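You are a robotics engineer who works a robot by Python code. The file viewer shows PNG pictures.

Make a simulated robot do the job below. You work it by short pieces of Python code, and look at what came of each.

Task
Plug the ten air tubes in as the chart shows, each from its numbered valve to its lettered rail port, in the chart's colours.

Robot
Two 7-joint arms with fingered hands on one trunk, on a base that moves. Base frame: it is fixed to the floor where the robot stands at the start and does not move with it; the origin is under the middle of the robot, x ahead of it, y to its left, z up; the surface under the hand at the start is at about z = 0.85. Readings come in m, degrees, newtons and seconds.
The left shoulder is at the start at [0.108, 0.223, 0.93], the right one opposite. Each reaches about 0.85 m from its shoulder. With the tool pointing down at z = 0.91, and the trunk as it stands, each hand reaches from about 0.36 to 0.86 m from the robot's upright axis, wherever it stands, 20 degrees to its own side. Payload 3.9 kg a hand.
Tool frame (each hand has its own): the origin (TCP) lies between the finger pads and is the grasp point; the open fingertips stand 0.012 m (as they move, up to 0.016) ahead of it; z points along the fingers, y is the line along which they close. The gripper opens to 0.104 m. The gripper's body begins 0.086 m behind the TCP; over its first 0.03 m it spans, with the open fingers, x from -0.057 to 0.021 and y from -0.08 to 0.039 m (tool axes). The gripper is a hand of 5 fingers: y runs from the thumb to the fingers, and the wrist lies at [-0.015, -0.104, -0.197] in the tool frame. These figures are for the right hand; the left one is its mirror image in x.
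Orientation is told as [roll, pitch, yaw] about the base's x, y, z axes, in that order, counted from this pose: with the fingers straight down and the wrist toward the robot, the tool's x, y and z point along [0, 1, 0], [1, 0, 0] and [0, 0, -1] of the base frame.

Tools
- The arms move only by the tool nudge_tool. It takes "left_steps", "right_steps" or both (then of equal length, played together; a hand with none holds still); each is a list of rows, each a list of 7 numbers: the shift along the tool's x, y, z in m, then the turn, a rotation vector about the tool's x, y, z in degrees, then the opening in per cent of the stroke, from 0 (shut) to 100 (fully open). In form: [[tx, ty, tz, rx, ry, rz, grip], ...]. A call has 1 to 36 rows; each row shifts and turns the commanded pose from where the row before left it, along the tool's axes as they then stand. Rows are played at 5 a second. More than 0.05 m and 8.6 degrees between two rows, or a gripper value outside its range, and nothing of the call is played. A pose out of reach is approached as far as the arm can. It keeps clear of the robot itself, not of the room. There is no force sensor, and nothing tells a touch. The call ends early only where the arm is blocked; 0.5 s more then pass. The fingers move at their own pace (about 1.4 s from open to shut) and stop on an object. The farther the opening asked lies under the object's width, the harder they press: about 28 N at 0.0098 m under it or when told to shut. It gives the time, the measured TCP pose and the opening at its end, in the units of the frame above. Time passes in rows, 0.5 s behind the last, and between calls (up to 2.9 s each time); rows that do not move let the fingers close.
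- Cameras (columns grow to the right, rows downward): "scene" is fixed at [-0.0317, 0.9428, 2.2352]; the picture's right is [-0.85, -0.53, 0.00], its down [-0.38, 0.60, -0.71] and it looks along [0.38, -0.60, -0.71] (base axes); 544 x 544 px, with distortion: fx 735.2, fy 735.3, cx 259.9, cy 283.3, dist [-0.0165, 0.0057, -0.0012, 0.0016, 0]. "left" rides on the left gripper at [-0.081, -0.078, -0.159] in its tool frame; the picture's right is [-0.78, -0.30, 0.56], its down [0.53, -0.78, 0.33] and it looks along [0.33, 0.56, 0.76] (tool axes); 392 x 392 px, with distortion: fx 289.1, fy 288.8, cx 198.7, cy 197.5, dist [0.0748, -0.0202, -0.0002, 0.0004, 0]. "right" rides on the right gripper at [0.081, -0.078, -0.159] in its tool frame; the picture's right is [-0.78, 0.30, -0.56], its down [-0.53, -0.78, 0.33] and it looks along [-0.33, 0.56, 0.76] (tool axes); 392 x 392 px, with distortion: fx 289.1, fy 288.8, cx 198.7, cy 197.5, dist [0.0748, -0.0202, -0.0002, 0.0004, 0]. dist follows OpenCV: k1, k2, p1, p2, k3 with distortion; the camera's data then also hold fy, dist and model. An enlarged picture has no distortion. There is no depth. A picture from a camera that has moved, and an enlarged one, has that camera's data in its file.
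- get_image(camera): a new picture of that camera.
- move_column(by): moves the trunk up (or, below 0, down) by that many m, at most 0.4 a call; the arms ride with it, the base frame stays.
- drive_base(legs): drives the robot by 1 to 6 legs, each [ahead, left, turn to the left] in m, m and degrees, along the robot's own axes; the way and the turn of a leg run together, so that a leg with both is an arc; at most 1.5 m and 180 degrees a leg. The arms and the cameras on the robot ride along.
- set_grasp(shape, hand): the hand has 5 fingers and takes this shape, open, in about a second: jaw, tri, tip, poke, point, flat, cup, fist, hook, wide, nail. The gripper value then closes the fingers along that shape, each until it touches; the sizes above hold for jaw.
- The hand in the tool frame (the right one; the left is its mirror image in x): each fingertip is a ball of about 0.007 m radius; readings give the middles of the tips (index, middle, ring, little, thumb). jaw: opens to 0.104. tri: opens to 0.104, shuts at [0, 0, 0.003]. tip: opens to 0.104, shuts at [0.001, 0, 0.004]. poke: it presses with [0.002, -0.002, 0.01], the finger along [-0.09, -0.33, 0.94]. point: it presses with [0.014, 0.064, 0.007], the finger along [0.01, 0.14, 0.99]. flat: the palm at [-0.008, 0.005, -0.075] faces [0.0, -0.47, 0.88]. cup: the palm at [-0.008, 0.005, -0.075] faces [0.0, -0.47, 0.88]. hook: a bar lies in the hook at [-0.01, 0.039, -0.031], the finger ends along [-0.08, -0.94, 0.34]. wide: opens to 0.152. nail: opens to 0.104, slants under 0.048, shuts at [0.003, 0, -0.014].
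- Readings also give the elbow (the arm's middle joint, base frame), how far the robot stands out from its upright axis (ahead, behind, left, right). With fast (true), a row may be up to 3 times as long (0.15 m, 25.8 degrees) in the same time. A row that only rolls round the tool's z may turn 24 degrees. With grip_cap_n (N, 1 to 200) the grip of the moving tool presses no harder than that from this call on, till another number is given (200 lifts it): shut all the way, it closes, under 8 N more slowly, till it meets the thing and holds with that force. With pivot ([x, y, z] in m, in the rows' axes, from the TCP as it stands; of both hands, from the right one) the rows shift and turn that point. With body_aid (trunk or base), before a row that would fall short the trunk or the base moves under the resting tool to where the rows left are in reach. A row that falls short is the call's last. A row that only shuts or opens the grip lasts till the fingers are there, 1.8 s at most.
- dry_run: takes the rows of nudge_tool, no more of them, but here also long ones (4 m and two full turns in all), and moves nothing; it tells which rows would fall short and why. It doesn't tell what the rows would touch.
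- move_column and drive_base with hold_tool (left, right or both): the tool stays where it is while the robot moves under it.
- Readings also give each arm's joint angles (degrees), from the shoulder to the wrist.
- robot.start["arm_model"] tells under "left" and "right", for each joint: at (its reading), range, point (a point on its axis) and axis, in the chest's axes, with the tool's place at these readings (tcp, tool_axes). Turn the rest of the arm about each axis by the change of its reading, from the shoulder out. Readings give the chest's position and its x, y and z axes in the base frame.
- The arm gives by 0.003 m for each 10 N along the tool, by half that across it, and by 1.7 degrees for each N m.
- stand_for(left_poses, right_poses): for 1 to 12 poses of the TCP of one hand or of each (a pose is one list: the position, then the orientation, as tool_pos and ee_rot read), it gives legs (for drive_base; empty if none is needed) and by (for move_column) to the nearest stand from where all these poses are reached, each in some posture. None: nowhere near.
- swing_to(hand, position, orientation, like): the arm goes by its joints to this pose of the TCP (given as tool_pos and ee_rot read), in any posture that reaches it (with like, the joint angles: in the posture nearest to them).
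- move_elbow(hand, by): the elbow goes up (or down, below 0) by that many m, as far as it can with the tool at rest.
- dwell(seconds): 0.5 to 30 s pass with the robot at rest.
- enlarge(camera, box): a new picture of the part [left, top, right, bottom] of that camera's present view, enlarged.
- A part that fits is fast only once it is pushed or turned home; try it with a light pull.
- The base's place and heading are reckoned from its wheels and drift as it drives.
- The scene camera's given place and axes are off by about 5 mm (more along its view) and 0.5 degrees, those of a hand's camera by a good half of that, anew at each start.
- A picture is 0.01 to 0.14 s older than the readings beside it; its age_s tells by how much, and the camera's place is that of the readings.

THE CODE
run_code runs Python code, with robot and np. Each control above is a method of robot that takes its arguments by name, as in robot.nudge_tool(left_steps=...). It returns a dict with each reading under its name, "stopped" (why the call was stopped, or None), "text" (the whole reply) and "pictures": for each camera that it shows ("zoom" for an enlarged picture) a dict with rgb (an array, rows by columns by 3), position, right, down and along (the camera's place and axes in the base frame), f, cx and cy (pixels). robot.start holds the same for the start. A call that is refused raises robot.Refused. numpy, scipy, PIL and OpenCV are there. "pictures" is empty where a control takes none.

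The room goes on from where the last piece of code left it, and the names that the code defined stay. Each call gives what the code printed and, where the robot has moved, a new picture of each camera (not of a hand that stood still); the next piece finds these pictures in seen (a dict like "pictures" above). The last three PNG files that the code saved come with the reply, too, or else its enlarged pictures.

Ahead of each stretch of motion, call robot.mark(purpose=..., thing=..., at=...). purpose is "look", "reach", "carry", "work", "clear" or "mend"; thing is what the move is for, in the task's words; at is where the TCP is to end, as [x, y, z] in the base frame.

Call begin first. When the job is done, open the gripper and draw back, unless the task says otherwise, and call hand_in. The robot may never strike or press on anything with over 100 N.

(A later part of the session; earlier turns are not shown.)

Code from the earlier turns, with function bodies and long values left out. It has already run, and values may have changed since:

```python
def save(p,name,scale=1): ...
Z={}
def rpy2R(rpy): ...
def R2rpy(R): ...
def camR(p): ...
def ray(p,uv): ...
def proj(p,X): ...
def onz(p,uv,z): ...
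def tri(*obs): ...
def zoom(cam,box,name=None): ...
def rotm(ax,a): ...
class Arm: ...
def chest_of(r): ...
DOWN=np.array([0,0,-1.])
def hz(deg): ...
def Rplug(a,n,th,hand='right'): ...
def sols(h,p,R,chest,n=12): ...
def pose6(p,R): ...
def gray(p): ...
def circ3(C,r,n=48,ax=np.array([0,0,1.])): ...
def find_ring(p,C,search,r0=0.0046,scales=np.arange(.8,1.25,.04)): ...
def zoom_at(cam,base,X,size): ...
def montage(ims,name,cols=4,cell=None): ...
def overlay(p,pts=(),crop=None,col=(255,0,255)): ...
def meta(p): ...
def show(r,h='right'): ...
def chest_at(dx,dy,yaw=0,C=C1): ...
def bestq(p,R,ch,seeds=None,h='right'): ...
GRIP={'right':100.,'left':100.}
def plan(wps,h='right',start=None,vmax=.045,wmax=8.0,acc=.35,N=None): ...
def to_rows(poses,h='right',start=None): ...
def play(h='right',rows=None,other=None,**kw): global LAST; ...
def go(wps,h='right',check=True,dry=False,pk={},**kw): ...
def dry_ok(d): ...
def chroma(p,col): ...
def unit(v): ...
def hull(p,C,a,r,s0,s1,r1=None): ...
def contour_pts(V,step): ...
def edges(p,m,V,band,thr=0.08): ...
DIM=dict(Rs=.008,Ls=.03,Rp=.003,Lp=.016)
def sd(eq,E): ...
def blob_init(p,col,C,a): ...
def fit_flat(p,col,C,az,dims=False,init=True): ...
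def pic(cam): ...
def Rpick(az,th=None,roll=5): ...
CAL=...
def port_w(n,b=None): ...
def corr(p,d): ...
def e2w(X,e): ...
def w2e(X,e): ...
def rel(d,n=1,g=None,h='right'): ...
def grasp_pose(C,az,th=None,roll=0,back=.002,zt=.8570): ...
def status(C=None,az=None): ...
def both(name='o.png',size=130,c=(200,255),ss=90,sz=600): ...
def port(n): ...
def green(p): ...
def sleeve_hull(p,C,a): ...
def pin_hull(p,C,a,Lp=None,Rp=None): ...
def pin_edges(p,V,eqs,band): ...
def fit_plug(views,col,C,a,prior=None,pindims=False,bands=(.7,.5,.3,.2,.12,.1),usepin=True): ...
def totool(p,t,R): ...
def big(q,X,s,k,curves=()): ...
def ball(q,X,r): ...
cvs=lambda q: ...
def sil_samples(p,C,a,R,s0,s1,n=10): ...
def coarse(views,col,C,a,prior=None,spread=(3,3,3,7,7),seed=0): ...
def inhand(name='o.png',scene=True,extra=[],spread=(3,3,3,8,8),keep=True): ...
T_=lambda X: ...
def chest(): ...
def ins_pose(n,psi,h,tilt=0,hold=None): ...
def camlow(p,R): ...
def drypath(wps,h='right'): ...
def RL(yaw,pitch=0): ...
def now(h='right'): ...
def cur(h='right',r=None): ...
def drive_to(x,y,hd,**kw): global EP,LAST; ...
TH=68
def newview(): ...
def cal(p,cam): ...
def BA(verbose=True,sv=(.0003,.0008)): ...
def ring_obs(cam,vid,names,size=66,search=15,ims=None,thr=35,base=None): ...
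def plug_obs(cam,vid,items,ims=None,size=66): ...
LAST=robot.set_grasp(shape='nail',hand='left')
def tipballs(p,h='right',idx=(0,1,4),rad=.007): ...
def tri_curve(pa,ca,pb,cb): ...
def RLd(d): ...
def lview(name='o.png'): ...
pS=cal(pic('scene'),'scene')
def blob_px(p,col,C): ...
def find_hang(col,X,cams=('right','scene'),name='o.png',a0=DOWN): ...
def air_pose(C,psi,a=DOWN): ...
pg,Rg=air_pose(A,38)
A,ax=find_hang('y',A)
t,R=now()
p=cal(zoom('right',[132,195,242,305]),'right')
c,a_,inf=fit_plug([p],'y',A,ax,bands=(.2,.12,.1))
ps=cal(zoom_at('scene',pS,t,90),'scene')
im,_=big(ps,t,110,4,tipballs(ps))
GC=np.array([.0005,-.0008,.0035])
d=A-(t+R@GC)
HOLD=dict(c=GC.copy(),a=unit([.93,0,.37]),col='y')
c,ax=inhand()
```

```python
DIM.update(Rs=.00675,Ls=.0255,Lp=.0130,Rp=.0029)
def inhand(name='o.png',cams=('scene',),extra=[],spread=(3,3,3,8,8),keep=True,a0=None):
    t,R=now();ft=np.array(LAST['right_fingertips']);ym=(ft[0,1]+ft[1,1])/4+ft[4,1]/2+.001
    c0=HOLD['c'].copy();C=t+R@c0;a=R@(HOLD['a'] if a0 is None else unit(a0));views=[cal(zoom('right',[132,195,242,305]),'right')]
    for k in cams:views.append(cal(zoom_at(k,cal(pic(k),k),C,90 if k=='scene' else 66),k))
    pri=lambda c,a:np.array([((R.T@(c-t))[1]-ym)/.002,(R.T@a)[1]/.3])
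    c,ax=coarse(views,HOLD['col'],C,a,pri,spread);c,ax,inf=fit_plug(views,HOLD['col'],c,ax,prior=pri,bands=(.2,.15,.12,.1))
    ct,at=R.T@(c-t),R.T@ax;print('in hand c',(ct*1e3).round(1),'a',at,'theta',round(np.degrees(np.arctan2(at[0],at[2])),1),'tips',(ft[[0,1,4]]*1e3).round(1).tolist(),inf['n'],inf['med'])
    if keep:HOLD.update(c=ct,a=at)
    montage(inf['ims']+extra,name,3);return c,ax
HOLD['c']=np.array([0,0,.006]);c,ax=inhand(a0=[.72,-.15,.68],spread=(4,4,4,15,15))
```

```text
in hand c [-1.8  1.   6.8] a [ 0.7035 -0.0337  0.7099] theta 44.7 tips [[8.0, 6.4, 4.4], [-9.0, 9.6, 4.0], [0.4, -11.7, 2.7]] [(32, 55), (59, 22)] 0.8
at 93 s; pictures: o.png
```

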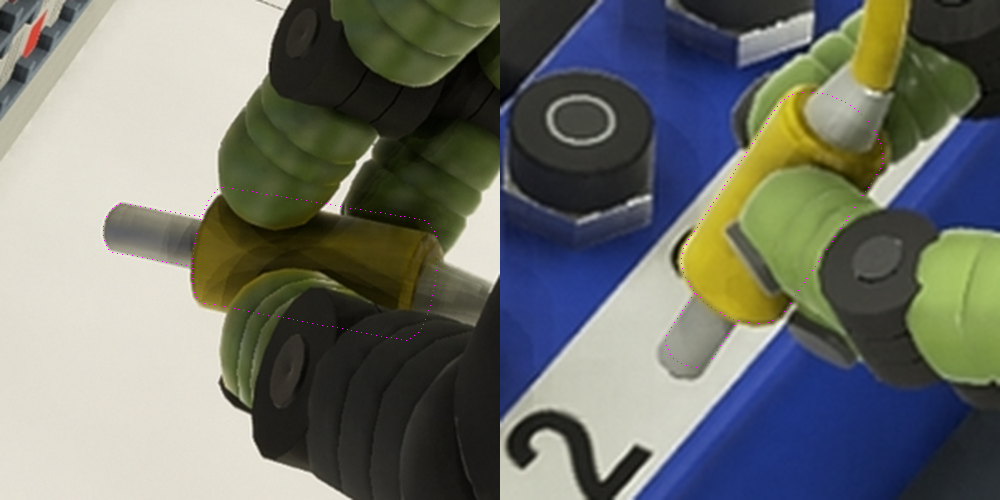

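```python
def go2(wr,wl,pk={},dry=False,**kw):
    sr,sl=now('right'),now('left');n=max(len(plan(wr,'right',sr,**pk)),len(plan(wl,'left',sl,**pk)));pk=dict(pk,N=max(n,pk.get('N',0)))
    a=to_rows(plan(wr,'right',sr,**pk),'right',sr);b=to_rows(plan(wl,'left',sl,**pk),'left',sl)
    d=robot.dry_run(right_steps=a[:36],left_steps=b[:36])
    if dry or not dry_ok(d): print('NOT PLAYED',n,d['text']);return None
    r=play('right',a,b,**kw);show(LAST,'left');return r
ph,Rh=ins_pose('1',38,.012);print(ph,R2rpy(Rh),camlow(ph,Rh))
robot.mark(purpose='carry',thing='yellow air tube to valve 1',at=[float(v) for v in ph])
go2([(ph+[-.012,0,.025],Rh,0,.7),(ph,Rh,0,.4)],[((.64,-.065,1.15),RL(-50,10),0)],pk=dict(vmax=.02,wmax=5))
c,ax=inhand(cams=('scene','left'));print('tip-port',(c+ax*(DIM['Ls']/2+DIM['Lp'])-port('1'))*1e3,ax)
```

```text
[ 0.5926 -0.1155  0.9662] [-44.7394  -1.9285 126.055 ] [ 0.4955 -0.2801  1.0056]
t 98.0 stop None | [0.5904, -0.1163, 0.9637] [-44.8, -2.2, 126.2] open 0.0 q [86.5, 16.4, -103.1, 77.1, -34.3, 41.1, 48.9] elb [0.3235, -0.4661, 1.187] chest [0.0776, -0.0737, 1.2177]
t 98.0 stop None | [0.641, -0.0666, 1.1507] [0.4, -10.1, -49.7] open 0.0002 q [104.1, 57.0, -86.5, 108.3, 83.2, -57.8, 24.4] elb [0.4449, 0.3196, 1.2648] chest [0.0776, -0.0737, 1.2177]
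in hand c [-5.9 -0.9  9.1] a [0.6655 0.2397 0.7068] theta 43.3 tips [[7.3, 2.6, 3.8], [-9.2, 1.3, 2.7], [0.0, -1.7, 2.2]] [(1, 39), (13, 17), (18, 10)] 1.63
tip-port [-0.0579  7.6476 11.5918] [-0.1433  0.2364 -0.961 ]
at 101 s; pictures: scene, right, left, o.png
```

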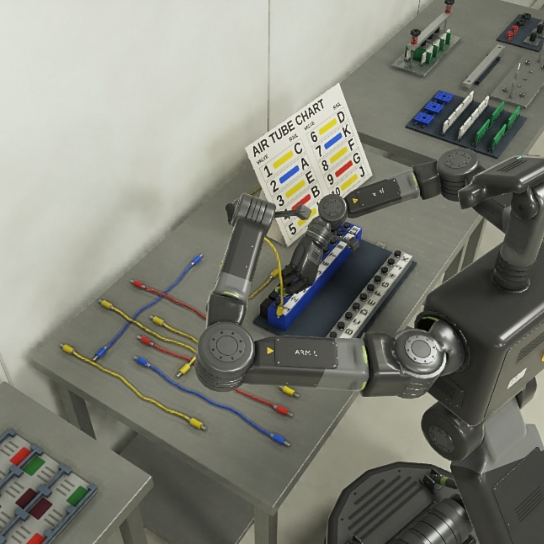

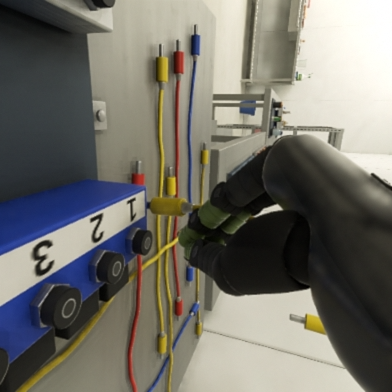

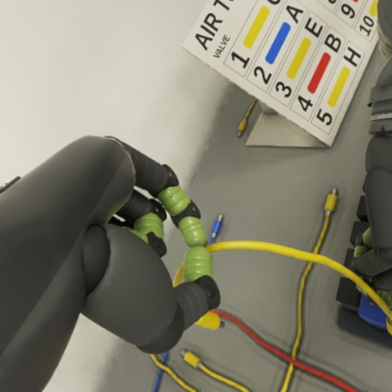

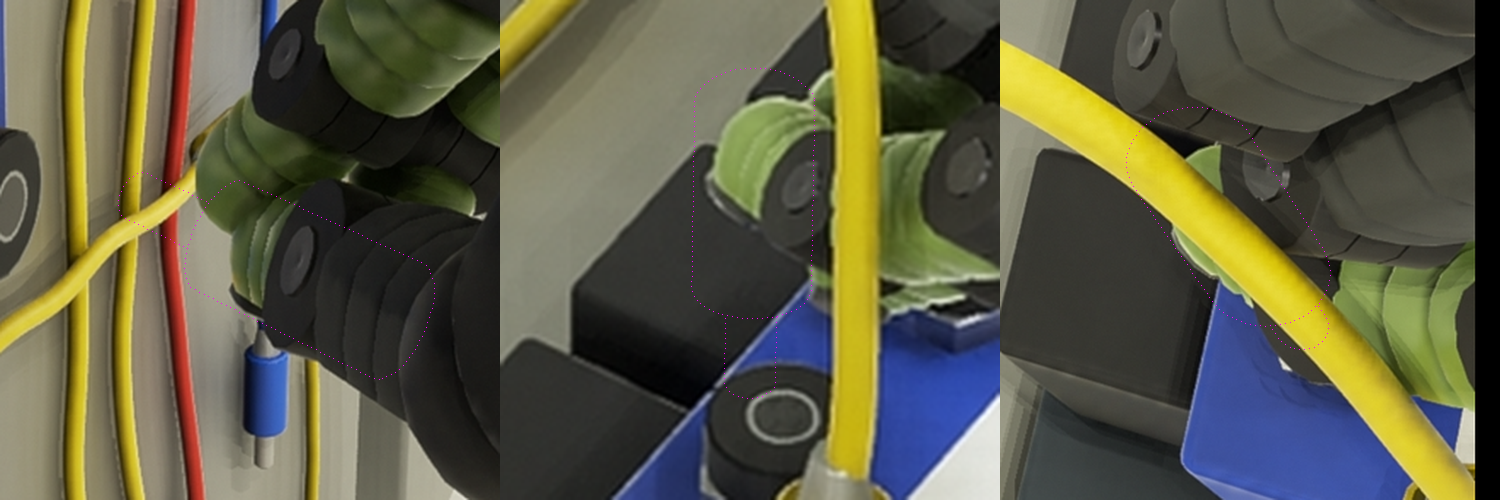

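```python
robot.mark(purpose='mend',thing='plug of the yellow air tube for valve 1',at=[0.56,-0.11,1.03])
t,R=now();TH=75;Rn=Rplug(DOWN,hz(38),TH)
go2([(t+[-.035,-.04,.04],R,0),(np.array([.50,-.17,1.04]),Rn,0)],[((.64,-.065,1.22),RL(-50,10),0)],pk=dict(vmax=.02,wmax=5,N=12))
LAST=robot.set_grasp(shape='nail',hand='right');GRIP['right']=100.
A,ax=find_hang('y',[.572,-.10,.998]);lview('a.png')
```

```text
t 107.1 stop None | [0.4983, -0.171, 1.0395] [-75.0, 0.4, 127.7] open 0.0 q [70.9, 45.2, -85.7, 110.6, -34.0, 28.8, 22.1] elb [0.196, -0.5788, 1.1381] chest [0.0765, -0.0745, 1.2178]
t 107.1 stop None | [0.64, -0.0643, 1.2202] [0.3, -10.0, -50.4] open 0.0002 q [109.5, 54.3, -81.4, 102.3, 90.7, -65.9, 20.0] elb [0.4472, 0.3099, 1.2852] chest [0.0765, -0.0745, 1.2178]
plug [ 0.5791 -0.0935  1.0015] [ 0.0078  0.0332 -0.9994] [(112, 35), (72, 16)] 1.37
at 115 s; pictures: scene, right, left, o.png, a.png
```

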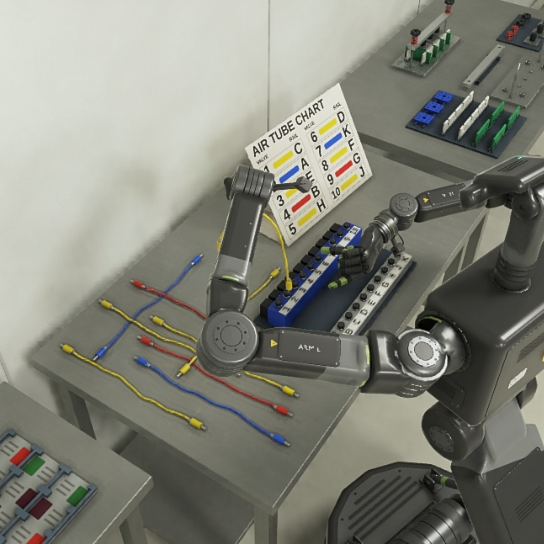

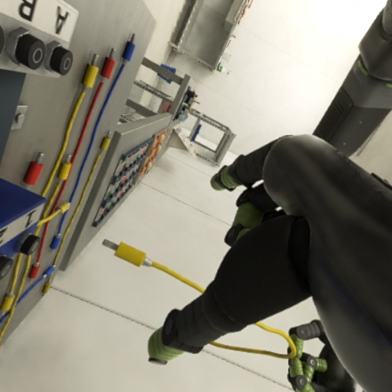

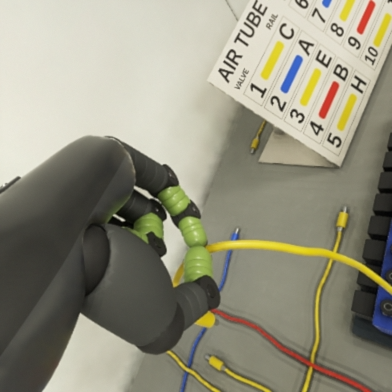

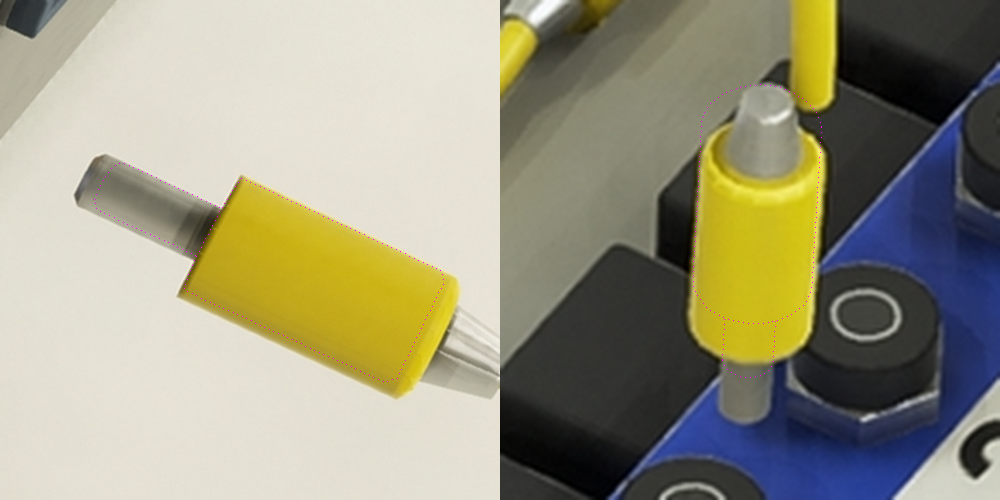

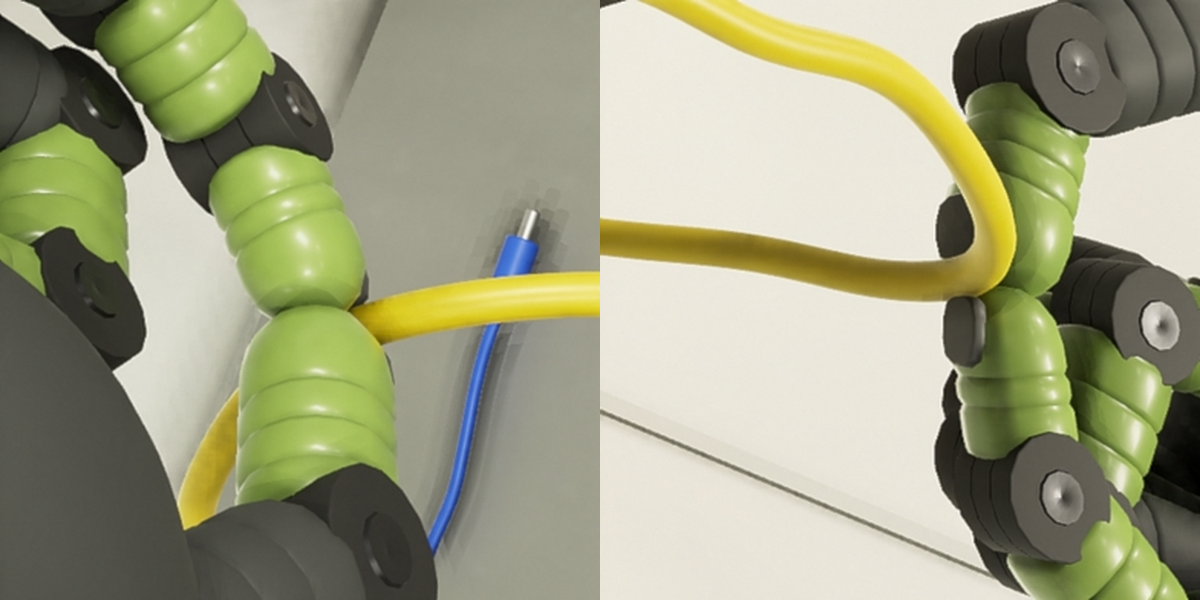

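```python
def track(col,X,cams=('right','scene'),n=5,dt=.7):
    global LAST
    B={k:cal(pic(k),k) for k in cams};out=[]
    for i in range(n):
        V=[cal(zoom_at(k,B[k],X,90),k) for k in cams];px=[blob_px(p,col,X) for p in V];Y,e=tri(*zip(V,px));out.append(Y);print(Y,e)
        if i<n-1:LAST=robot.dwell(seconds=dt)
    return np.array(out)
T_=track('y',A);print(T_.mean(0),T_.std(0))
```

```text
[ 0.5779 -0.0932  0.9967] [0.0013, 0.0013]
[ 0.5689 -0.1074  0.998 ] [0.0005, 0.0005]
[ 0.5708 -0.1037  0.9984] [0.001, 0.001]
[ 0.5735 -0.099   0.9989] [0.0013, 0.0013]
[ 0.5725 -0.1001  0.9992] [0.0014, 0.0014]
[ 0.5727 -0.1007  0.9982] [0.003  0.0048 0.0009]
at 123 s; pictures: scene, 453_zoom.png, 455_zoom.png, 456_zoom.png
```

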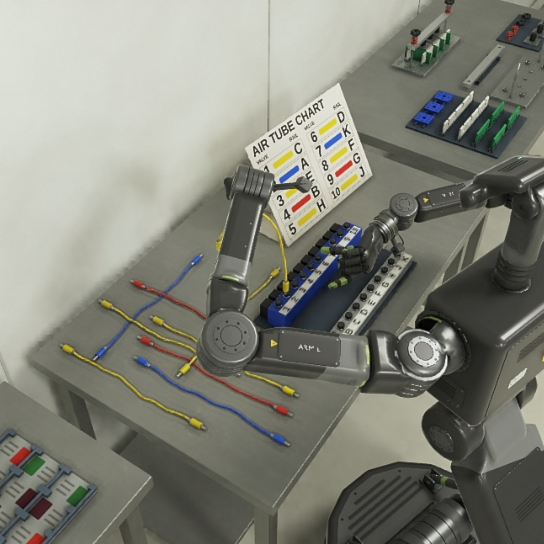

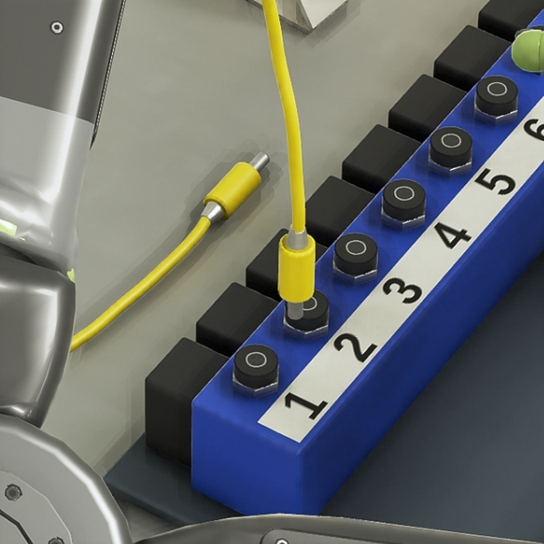

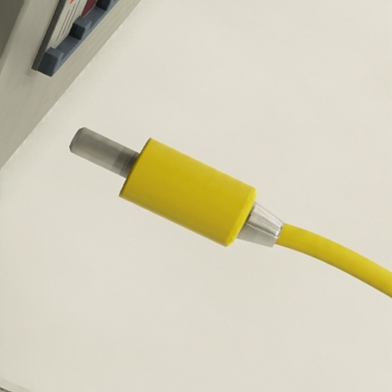

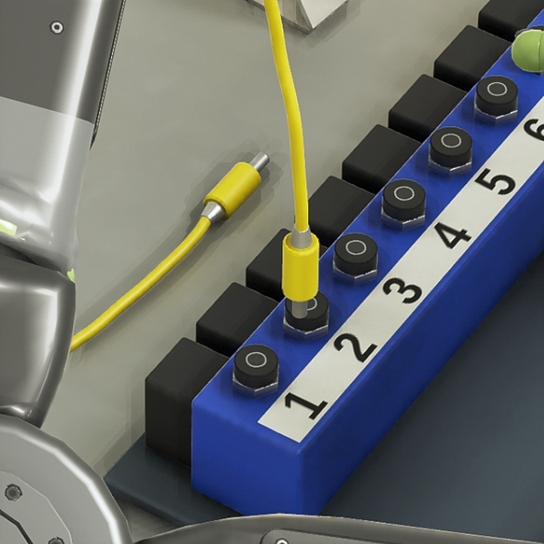

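```python
NCR=np.array([.0027,-.0015,-.0140]);LF=.0095
A=np.array([.572,-.101,.9985]);G=A+[0,0,DIM['Ls']/2+LF+.008];pg=G-Rn@(NCR+[0,0,.003])
robot.mark(purpose='reach',thing='plug of the yellow air tube for valve 1',at=[float(v) for v in pg])
go([(pg-.035*hz(38),Rn,24,.5),(pg,Rn,22,.25)],pk=dict(vmax=.03));print(LAST['right_fingertips'])
T_=track('y',A,n=1)
```

```text
t 125.6 stop None | [0.5779, -0.0905, 1.0287] [-74.9, -0.3, 128.3] open 0.0229 q [72.1, 25.4, -86.3, 91.8, -34.6, 28.7, 23.1] elb [0.2802, -0.5024, 1.1223] chest [0.0768, -0.073, 1.217]
[[0.0033, 0.0175, -0.0141], [-0.0093, -0.0043, -0.0471], [-0.0247, -0.0071, -0.0551], [-0.0362, -0.0072, -0.0622], [0.002, -0.0193, -0.0161]]
[ 0.5733 -0.0973  0.9996] [0.0033, 0.0033]
at 126 s; pictures: scene, right, 464_zoom.png, 465_zoom.png
```

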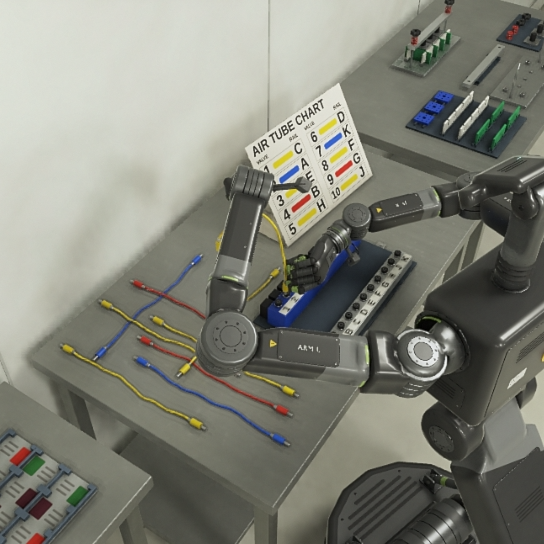

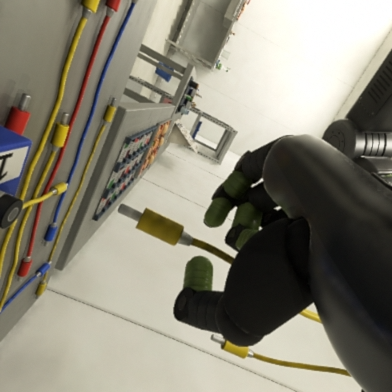

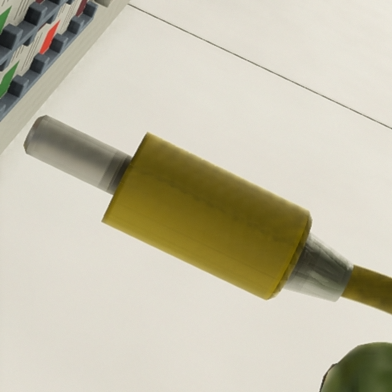

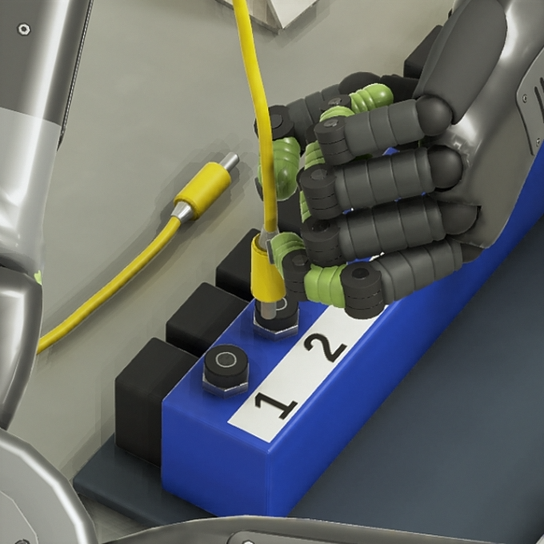

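```python
T_=track('y',A,n=1);t,R=now();A=T_[0];print('pinch point in tool',(R.T@(A+[0,0,DIM['Ls']/2+LF+.008]-t)*1e3).round(1))
def rview(name='o.png',X=None,cams=('scene',),s=100,box=(120,175,260,315)):
    t,R=now();X=t+R@NCR if X is None else X;ims=[overlay(zoom('right',box))]
    for k in cams:
        q=cal(zoom_at(k,cal(pic(k),k),X,90 if k=='scene' else 80),k);ims.append(overlay(q,[],(proj(q,X),s)) if k=='scene' else overlay(q))
    montage(ims,name,3,600)
rview()
```

```text
[ 0.5733 -0.0973  0.9996] [0.0033, 0.0033]
pinch point in tool [ 2.2  0.6 -8.1]
at 126 s; pictures: o.png
```

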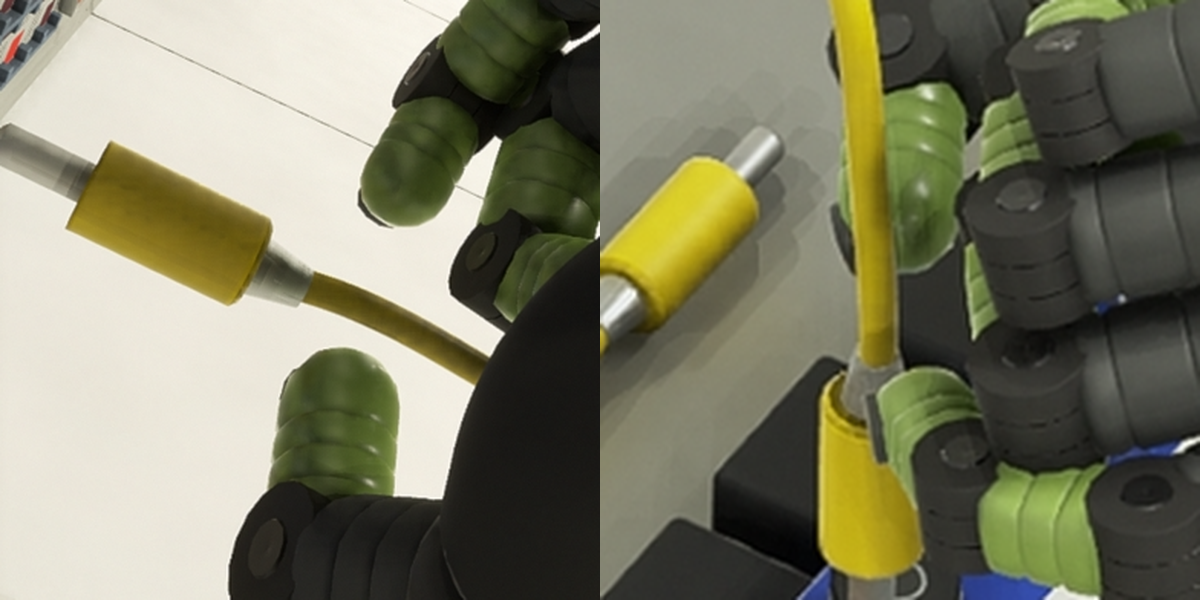

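```python
play('right',rel(R@[0,.001,.002],1,16)+rel([0,0,0],1,0),grip_cap_n=15);print(LAST['right_fingertips']);rview()
```

```text
t 127.5 stop None | [0.5816, -0.0909, 1.0267] [-74.9, -0.3, 128.3] open 0.0004 q [72.0, 24.9, -86.3, 91.3, -34.6, 28.7, 22.9] elb [0.2822, -0.5012, 1.1199] chest [0.0768, -0.0731, 1.217]
[[0.0047, 0.0036, -0.0136], [-0.0079, -0.0041, -0.0501], [-0.0255, -0.0068, -0.0584], [-0.0356, -0.0083, -0.0638], [0.003, -0.0103, -0.0148]]
at 130 s; pictures: scene, right, o.png
```

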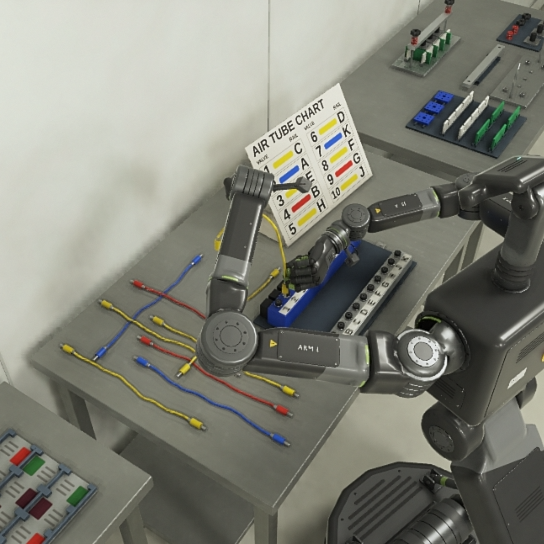

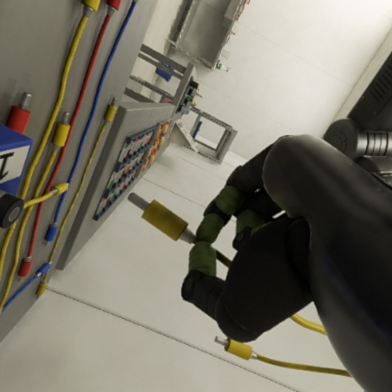

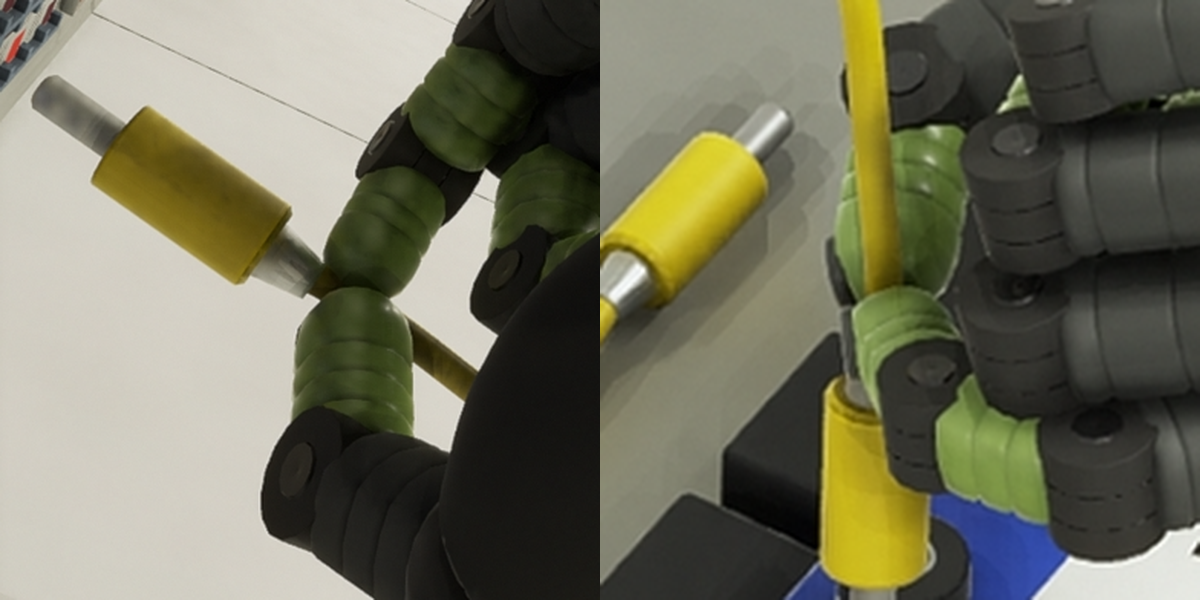

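```python
LP=DIM['Lp']+DIM['Ls']+LF
JT=np.array([.0115,-.003,-.009])
def hang_pose(n,psi,h,th=45,J=None):
    R=Rplug(DOWN,hz(psi),th);return port(n)+[0,0,h+LP]-R@(JT if J is None else J),R
ph,Rh=hang_pose('1',38,.012)
robot.mark(purpose='carry',thing='yellow air tube to valve 1',at=[float(v) for v in ph])
go2([(ph,Rh,0)],[((.665,-.05,1.135),RL(-50,10),0)],pk=dict(vmax=.02,wmax=4,acc=.15))
def snap(col,X,cams=('right','scene'),B=None):
    return [cal(zoom_at(k,B[k],X,90 if k=='scene' else 100),k) for k in cams]
B={k:cal(pic(k),k) for k in('right','scene')};X=port('1')+[0,0,.026];V=snap('y',X,B=B)
montage([overlay(V[0]),overlay(V[1],[],(proj(V[1],X),100))],'o.png',2,600)
```

```text
t 135.3 stop None | [0.6063, -0.0994, 0.9872] [-45.4, 0.1, 127.8] open 0.0004 q [89.6, 12.5, -103.5, 73.5, -33.3, 42.8, 48.8] elb [0.3358, -0.4474, 1.2066] chest [0.0783, -0.0735, 1.2188]
t 135.3 stop None | [0.6647, -0.0498, 1.1355] [0.1, -9.9, -50.2] open 0.0002 q [100.1, 58.2, -85.2, 104.2, 84.9, -55.8, 17.5] elb [0.441, 0.3236, 1.2511] chest [0.0783, -0.0735, 1.2188]
at 137 s; pictures: scene, right, left, o.png
```

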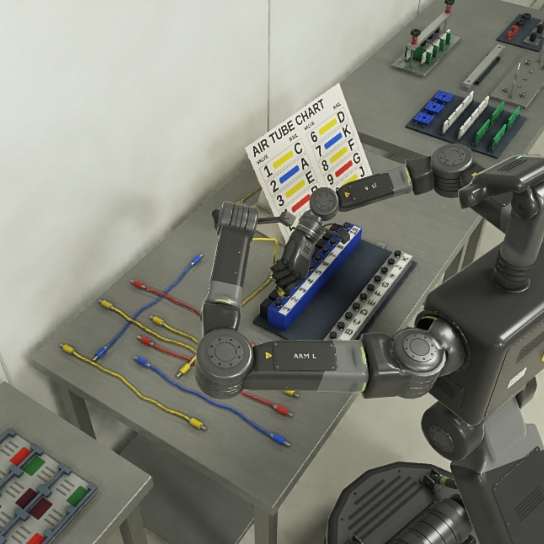

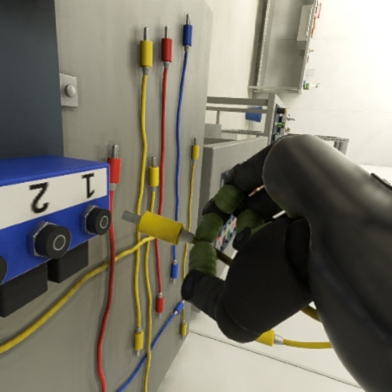

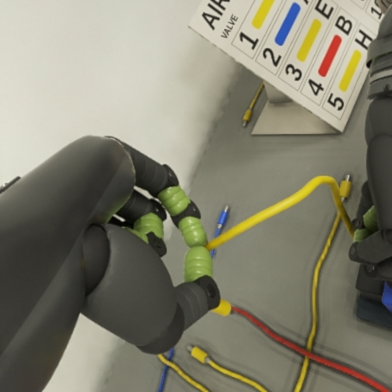

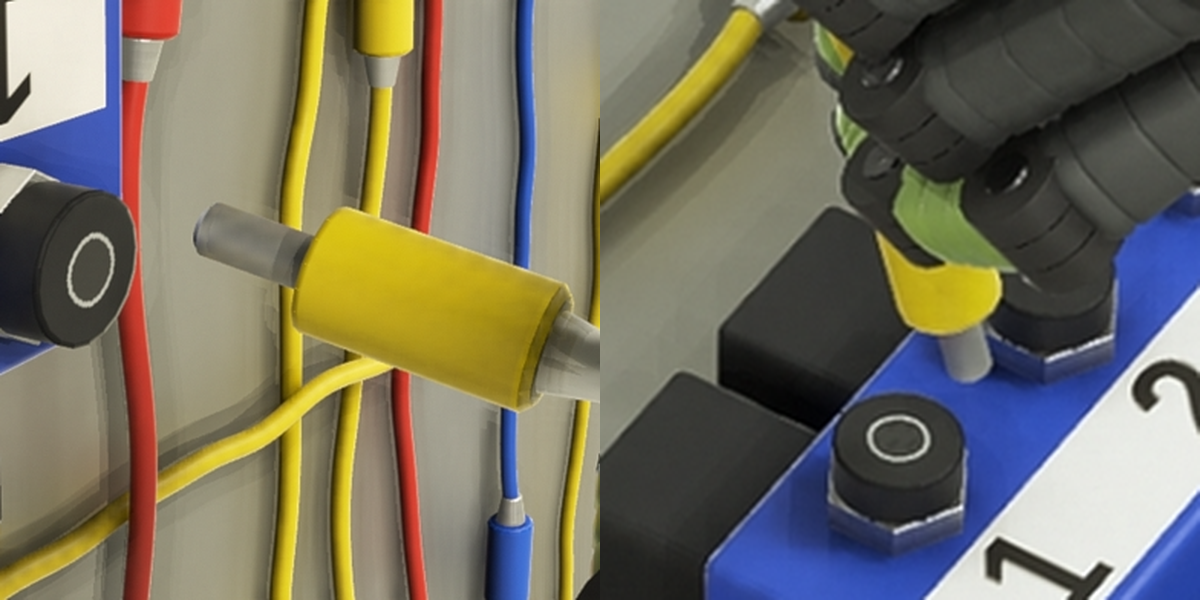

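```python
ims=[]
for i in range(3):
    V=snap('y',X,B=B);ims.append(overlay(V[0]).resize((400,400)));ims.append(overlay(V[1],[],(proj(V[1],X),100)).resize((400,400)))
    if i<2:LAST=robot.dwell(seconds=.6)
t,R=now();J=t+R@JT;a0=unit(DOWN-.28*hz(38));c,ax=coarse(V,'y',J+a0*.0223,a0,None,(4,4,4,10,10));c,ax,inf=fit_plug(V,'y',c,ax,bands=(.2,.15,.12,.1))
print(c,ax,'tool',R.T@ax,'J',(R.T@(c-ax*.0223-t)*1e3).round(1),inf['med']);montage(ims[0::2]+ims[1::2],'a.png',3);montage(inf['ims'],'o.png')
```

```text
[ 0.5939 -0.1116  0.9667] [-0.228  -0.1418 -0.9633] tool [0.873  0.0318 0.4867] J [ 8.7 -1.7 -9.3] 0.94
at 139 s; pictures: scene, a.png, o.png
```

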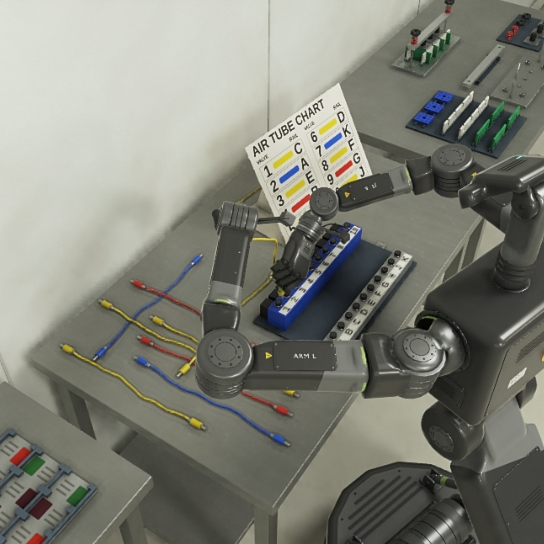

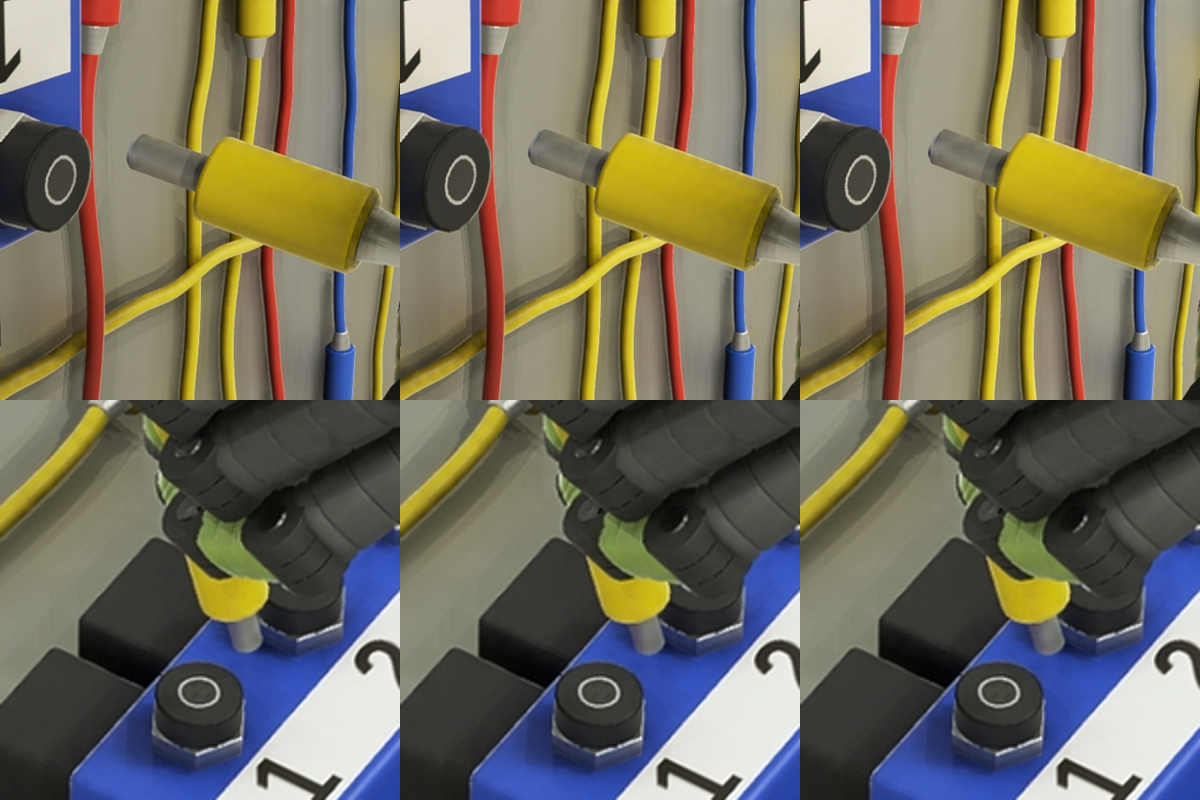

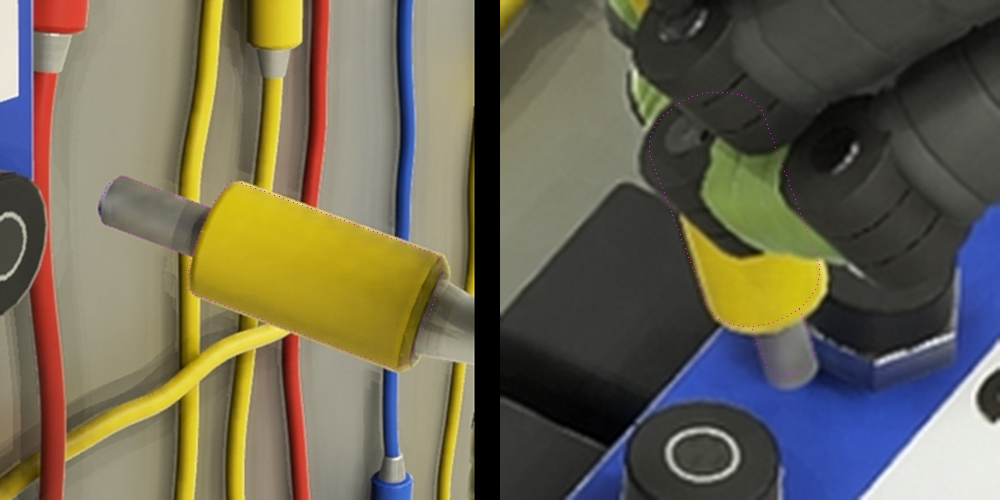

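```python
v=newview();print(ring_obs('right',v,['1','2'],search=15));BA(False);print(CAL['vw'][('right',v)]*np.r_[[1e3]*3,[57.3]*3],port('1'))
TIPD=DIM['Ls']/2+DIM['Lp']
HOLD=dict(c=R.T@(c-t),a=R.T@ax,col='y')
def meas(n,name='o.png',cams=('right','scene'),spread=(2.5,2.5,2.5,6,6),a0=None,show_=True):
    t,R=now();a=R@HOLD['a'] if a0 is None else unit(a0);J=t+R@(HOLD['c']-HOLD['a']*.0223);C=J+a*.0223;B={k:cal(pic(k),k) for k in cams};P=port(n)
    X=C+a*.010;V=[cal(zoom_at(k,B[k],X,90 if k=='scene' else 110),k) for k in cams];sh=[]
    for p in V:
        uv,s,scv,E=find_ring(p,P,6,r0=.0039,scales=[1.]);d=uv-proj(p,P)
        if scv>30 and np.linalg.norm(d)<7:p['cx']+=d[0];p['cy']+=d[1];sh.append((d*((P-p['position'])@p['along'])/p['f']*1e3).round(2).tolist())
        else:sh.append(None)
    c,ax=coarse(V,HOLD['col'],C,a,None,spread);c,ax,inf=fit_plug(V,HOLD['col'],c,ax,bands=(.2,.15,.12,.1));HOLD.update(c=R.T@(c-t),a=R.T@ax);tip=c+ax*TIPD
    print('tip-port mm',((tip-P)*1e3).round(2),'lean deg',np.degrees(ax[:2]).round(1),'J',(R.T@(c-ax*.0223-t)*1e3).round(1),'ring shift',sh,inf['n'],inf['med']);montage(inf['ims'],name);return tip,ax,t,R
Rh=Rplug(DOWN,hz(38),62);ph=port('1')+[0,0,.006]-Rh@(HOLD['c']+HOLD['a']*TIPD)
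go([(ph,Rh,0)],pk=dict(vmax=.01,wmax=3,acc=.2));tip,ax,t,R=meas('1',spread=(3,3,3,10,10))
```

```text
{'1': [-2.6, 13.8], '2': [-2.8, 17.1]}
[ 0.0465 -0.5315  0.0643  0.0295  0.0072  0.0137] [ 0.5976 -0.1111  0.9246]
t 141.1 stop None | [0.6051, -0.1059, 0.9811] [-61.9, 0.2, 127.9] open 0.0004 q [78.0, 20.0, -94.3, 80.4, -34.4, 34.9, 31.4] elb [0.3067, -0.4848, 1.1461] chest [0.078, -0.0737, 1.2188]
tip-port mm [-1.15 -1.72  4.97] lean deg [-0.5  0.6] J [ 8.8 -1.2 -8.8] ring shift [None, None] [(133, 59), (75, 26)] 0.64
at 142 s; pictures: scene, right, o.png
```

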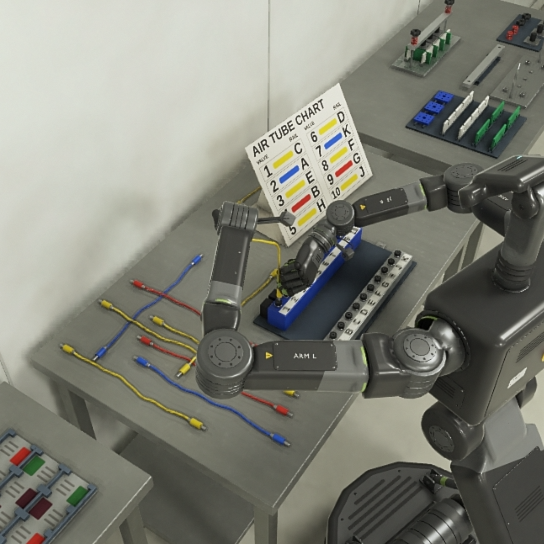

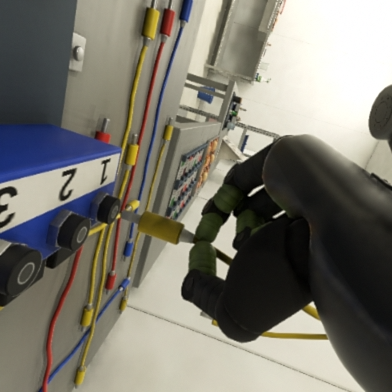

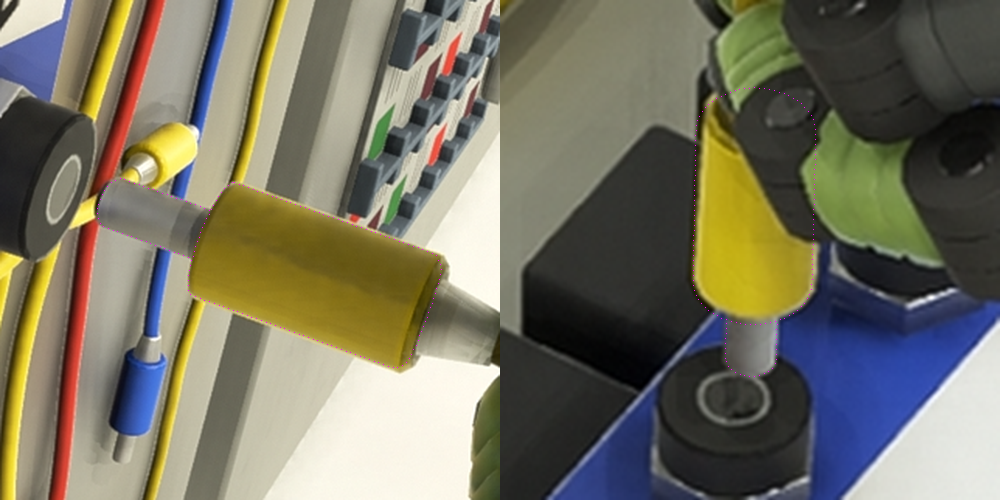

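```python
def meas(n,name='o.png',cams=('right','scene'),spread=(2.5,2.5,2.5,5,5),a0=None,refs=None):
    t,R=now();a=R@HOLD['a'] if a0 is None else unit(a0);J=t+R@(HOLD['c']-HOLD['a']*.0223);C=J+a*.0223;B={k:cal(pic(k),k) for k in cams};P=port(n)
    X=C+a*.012;V=[cal(zoom_at(k,B[k],X,90 if k=='scene' else 120),k) for k in cams];sh=[]
    for k,p in zip(cams,V):
        if k=='scene':continue
        px=p['f']/((P-p['position'])@p['along'])/1e3;uv,s,scv,E=find_ring(p,P,3.5*px,r0=.0039,scales=[1.]);d=uv-proj(p,P)
        if scv>22 and abs(s-1)<.08:p['cx']+=d[0];p['cy']+=d[1];sh.append(((d/px).round(2).tolist(),round(scv)))
        else:sh.append((None,round(scv)))
    c,ax=coarse(V,HOLD['col'],C,a,None,spread);c,ax,inf=fit_plug(V,HOLD['col'],c,ax,bands=(.2,.15,.12,.1));HOLD.update(c=R.T@(c-t),a=R.T@ax);tip=c+ax*TIPD
    print('tip-port mm',((tip-P)*1e3).round(2),'lean deg',np.degrees(ax[:2]).round(1),'J',(R.T@(c-ax*.0223-t)*1e3).round(1),'ring shift',sh,inf['n'],inf['med']);montage(inf['ims'],name);return tip,ax,t,R
tip,ax,t,R=meas('1')
```

```text
tip-port mm [-1.19 -1.39  5.7 ] lean deg [-0.4  1. ] J [ 8.1 -1.1 -9.2] ring shift [([-0.81, -0.11], 23)] [(133, 57), (72, 28)] 0.61
at 142 s; pictures: o.png
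```

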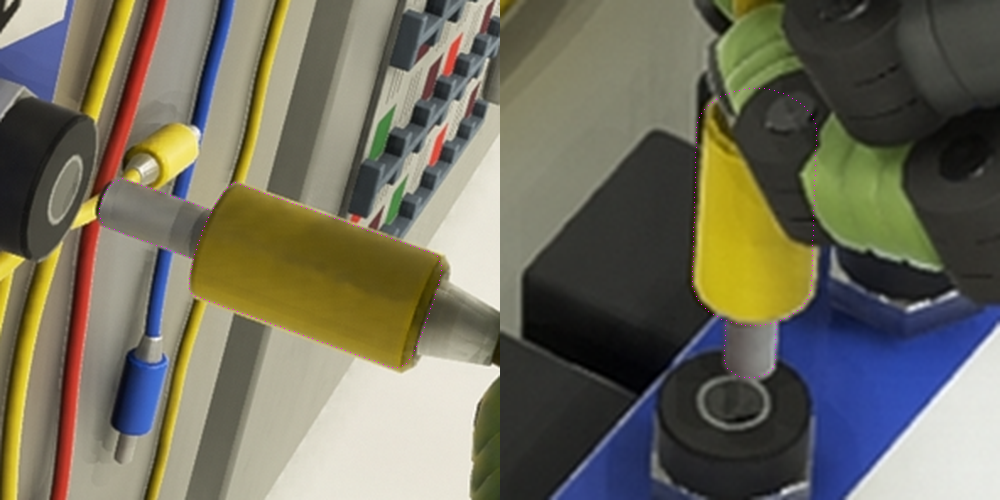

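```python
robot.mark(purpose='work',thing='yellow air tube into valve 1',at=[float(v) for v in t+[0,0,-.019]])
d=port('1')-tip
play('right',rel([d[0],d[1],-.003],2)+rel([0,0,0],1)+rel([0,0,d[2]+.003-.003],3));tip,ax,t2,R=meas('1');print(t2-t)
```

```text
t 143.2 stop None | [0.6057, -0.1023, 0.9721] [-61.9, 0.2, 127.9] open 0.0004 q [76.8, 19.2, -94.2, 79.0, -34.4, 35.1, 30.3] elb [0.3085, -0.4733, 1.1404] chest [0.0779, -0.0737, 1.2189]
tip-port mm [ 0.11  0.13 -2.84] lean deg [-1.2  0.2] J [ 8.8 -1.7 -8.7] ring shift [([0.64, 0.07], 25)] [(132, 53), (71, 28)] 0.77
[ 0.0015  0.0025 -0.0077]
at 144 s; pictures: scene, right, o.png
```

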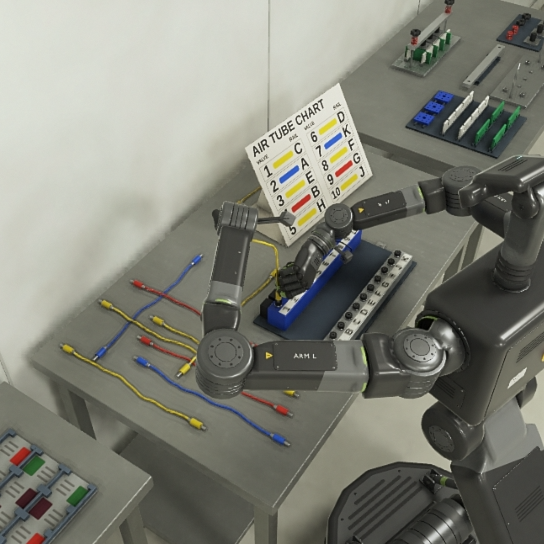

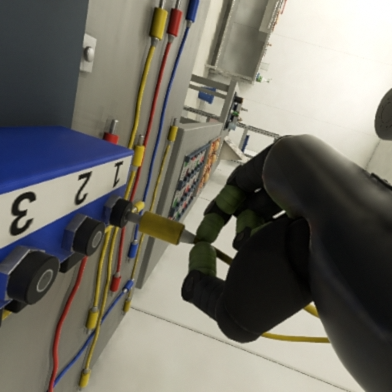

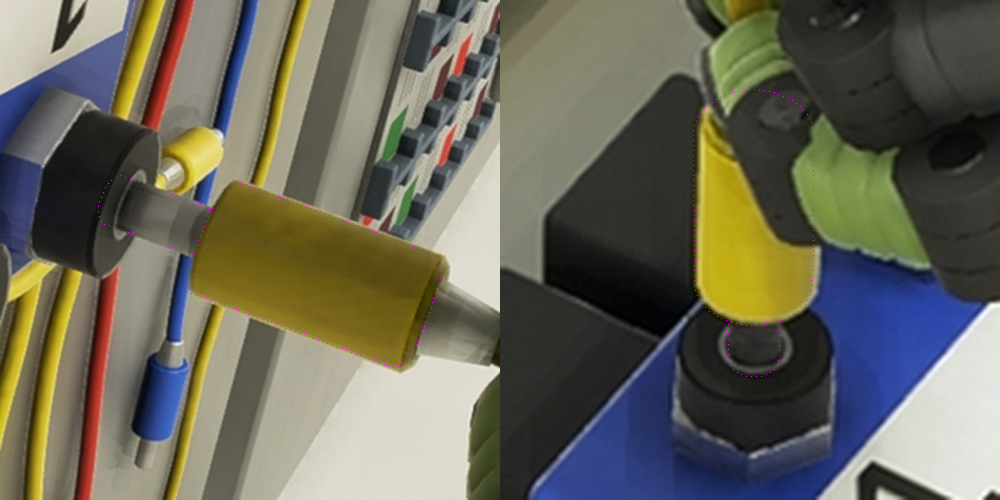

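```python
play('right',rel([0,0,-.0105],5));tip,ax,t2,R=meas('1',spread=(3,3,5,6,6));print(LAST['right_fingertips']);rview('a.png',X=port('1')+[0,0,.02],box=(100,175,240,315))
```

```text
t 145.2 stop None | [0.6062, -0.1021, 0.9658] [-61.8, 0.1, 127.8] open 0.0004 q [75.9, 18.8, -94.0, 78.1, -34.5, 35.3, 29.4] elb [0.3068, -0.4759, 1.1359] chest [0.0758, -0.0719, 1.2185]
tip-port mm [ 0.14  0.3  -8.42] lean deg [-1.8  0.7] J [  7.6  -2.6 -10.2] ring shift [([0.06, -0.37], 25)] [(132, 16), (66, 19)] 0.5
[[0.0039, 0.0035, -0.0131], [-0.0087, -0.0033, -0.0575], [-0.0246, -0.0044, -0.0635], [-0.0375, -0.0058, -0.0694], [0.0021, -0.0099, -0.0151]]
at 146 s; pictures: scene, right, o.png, a.png
```

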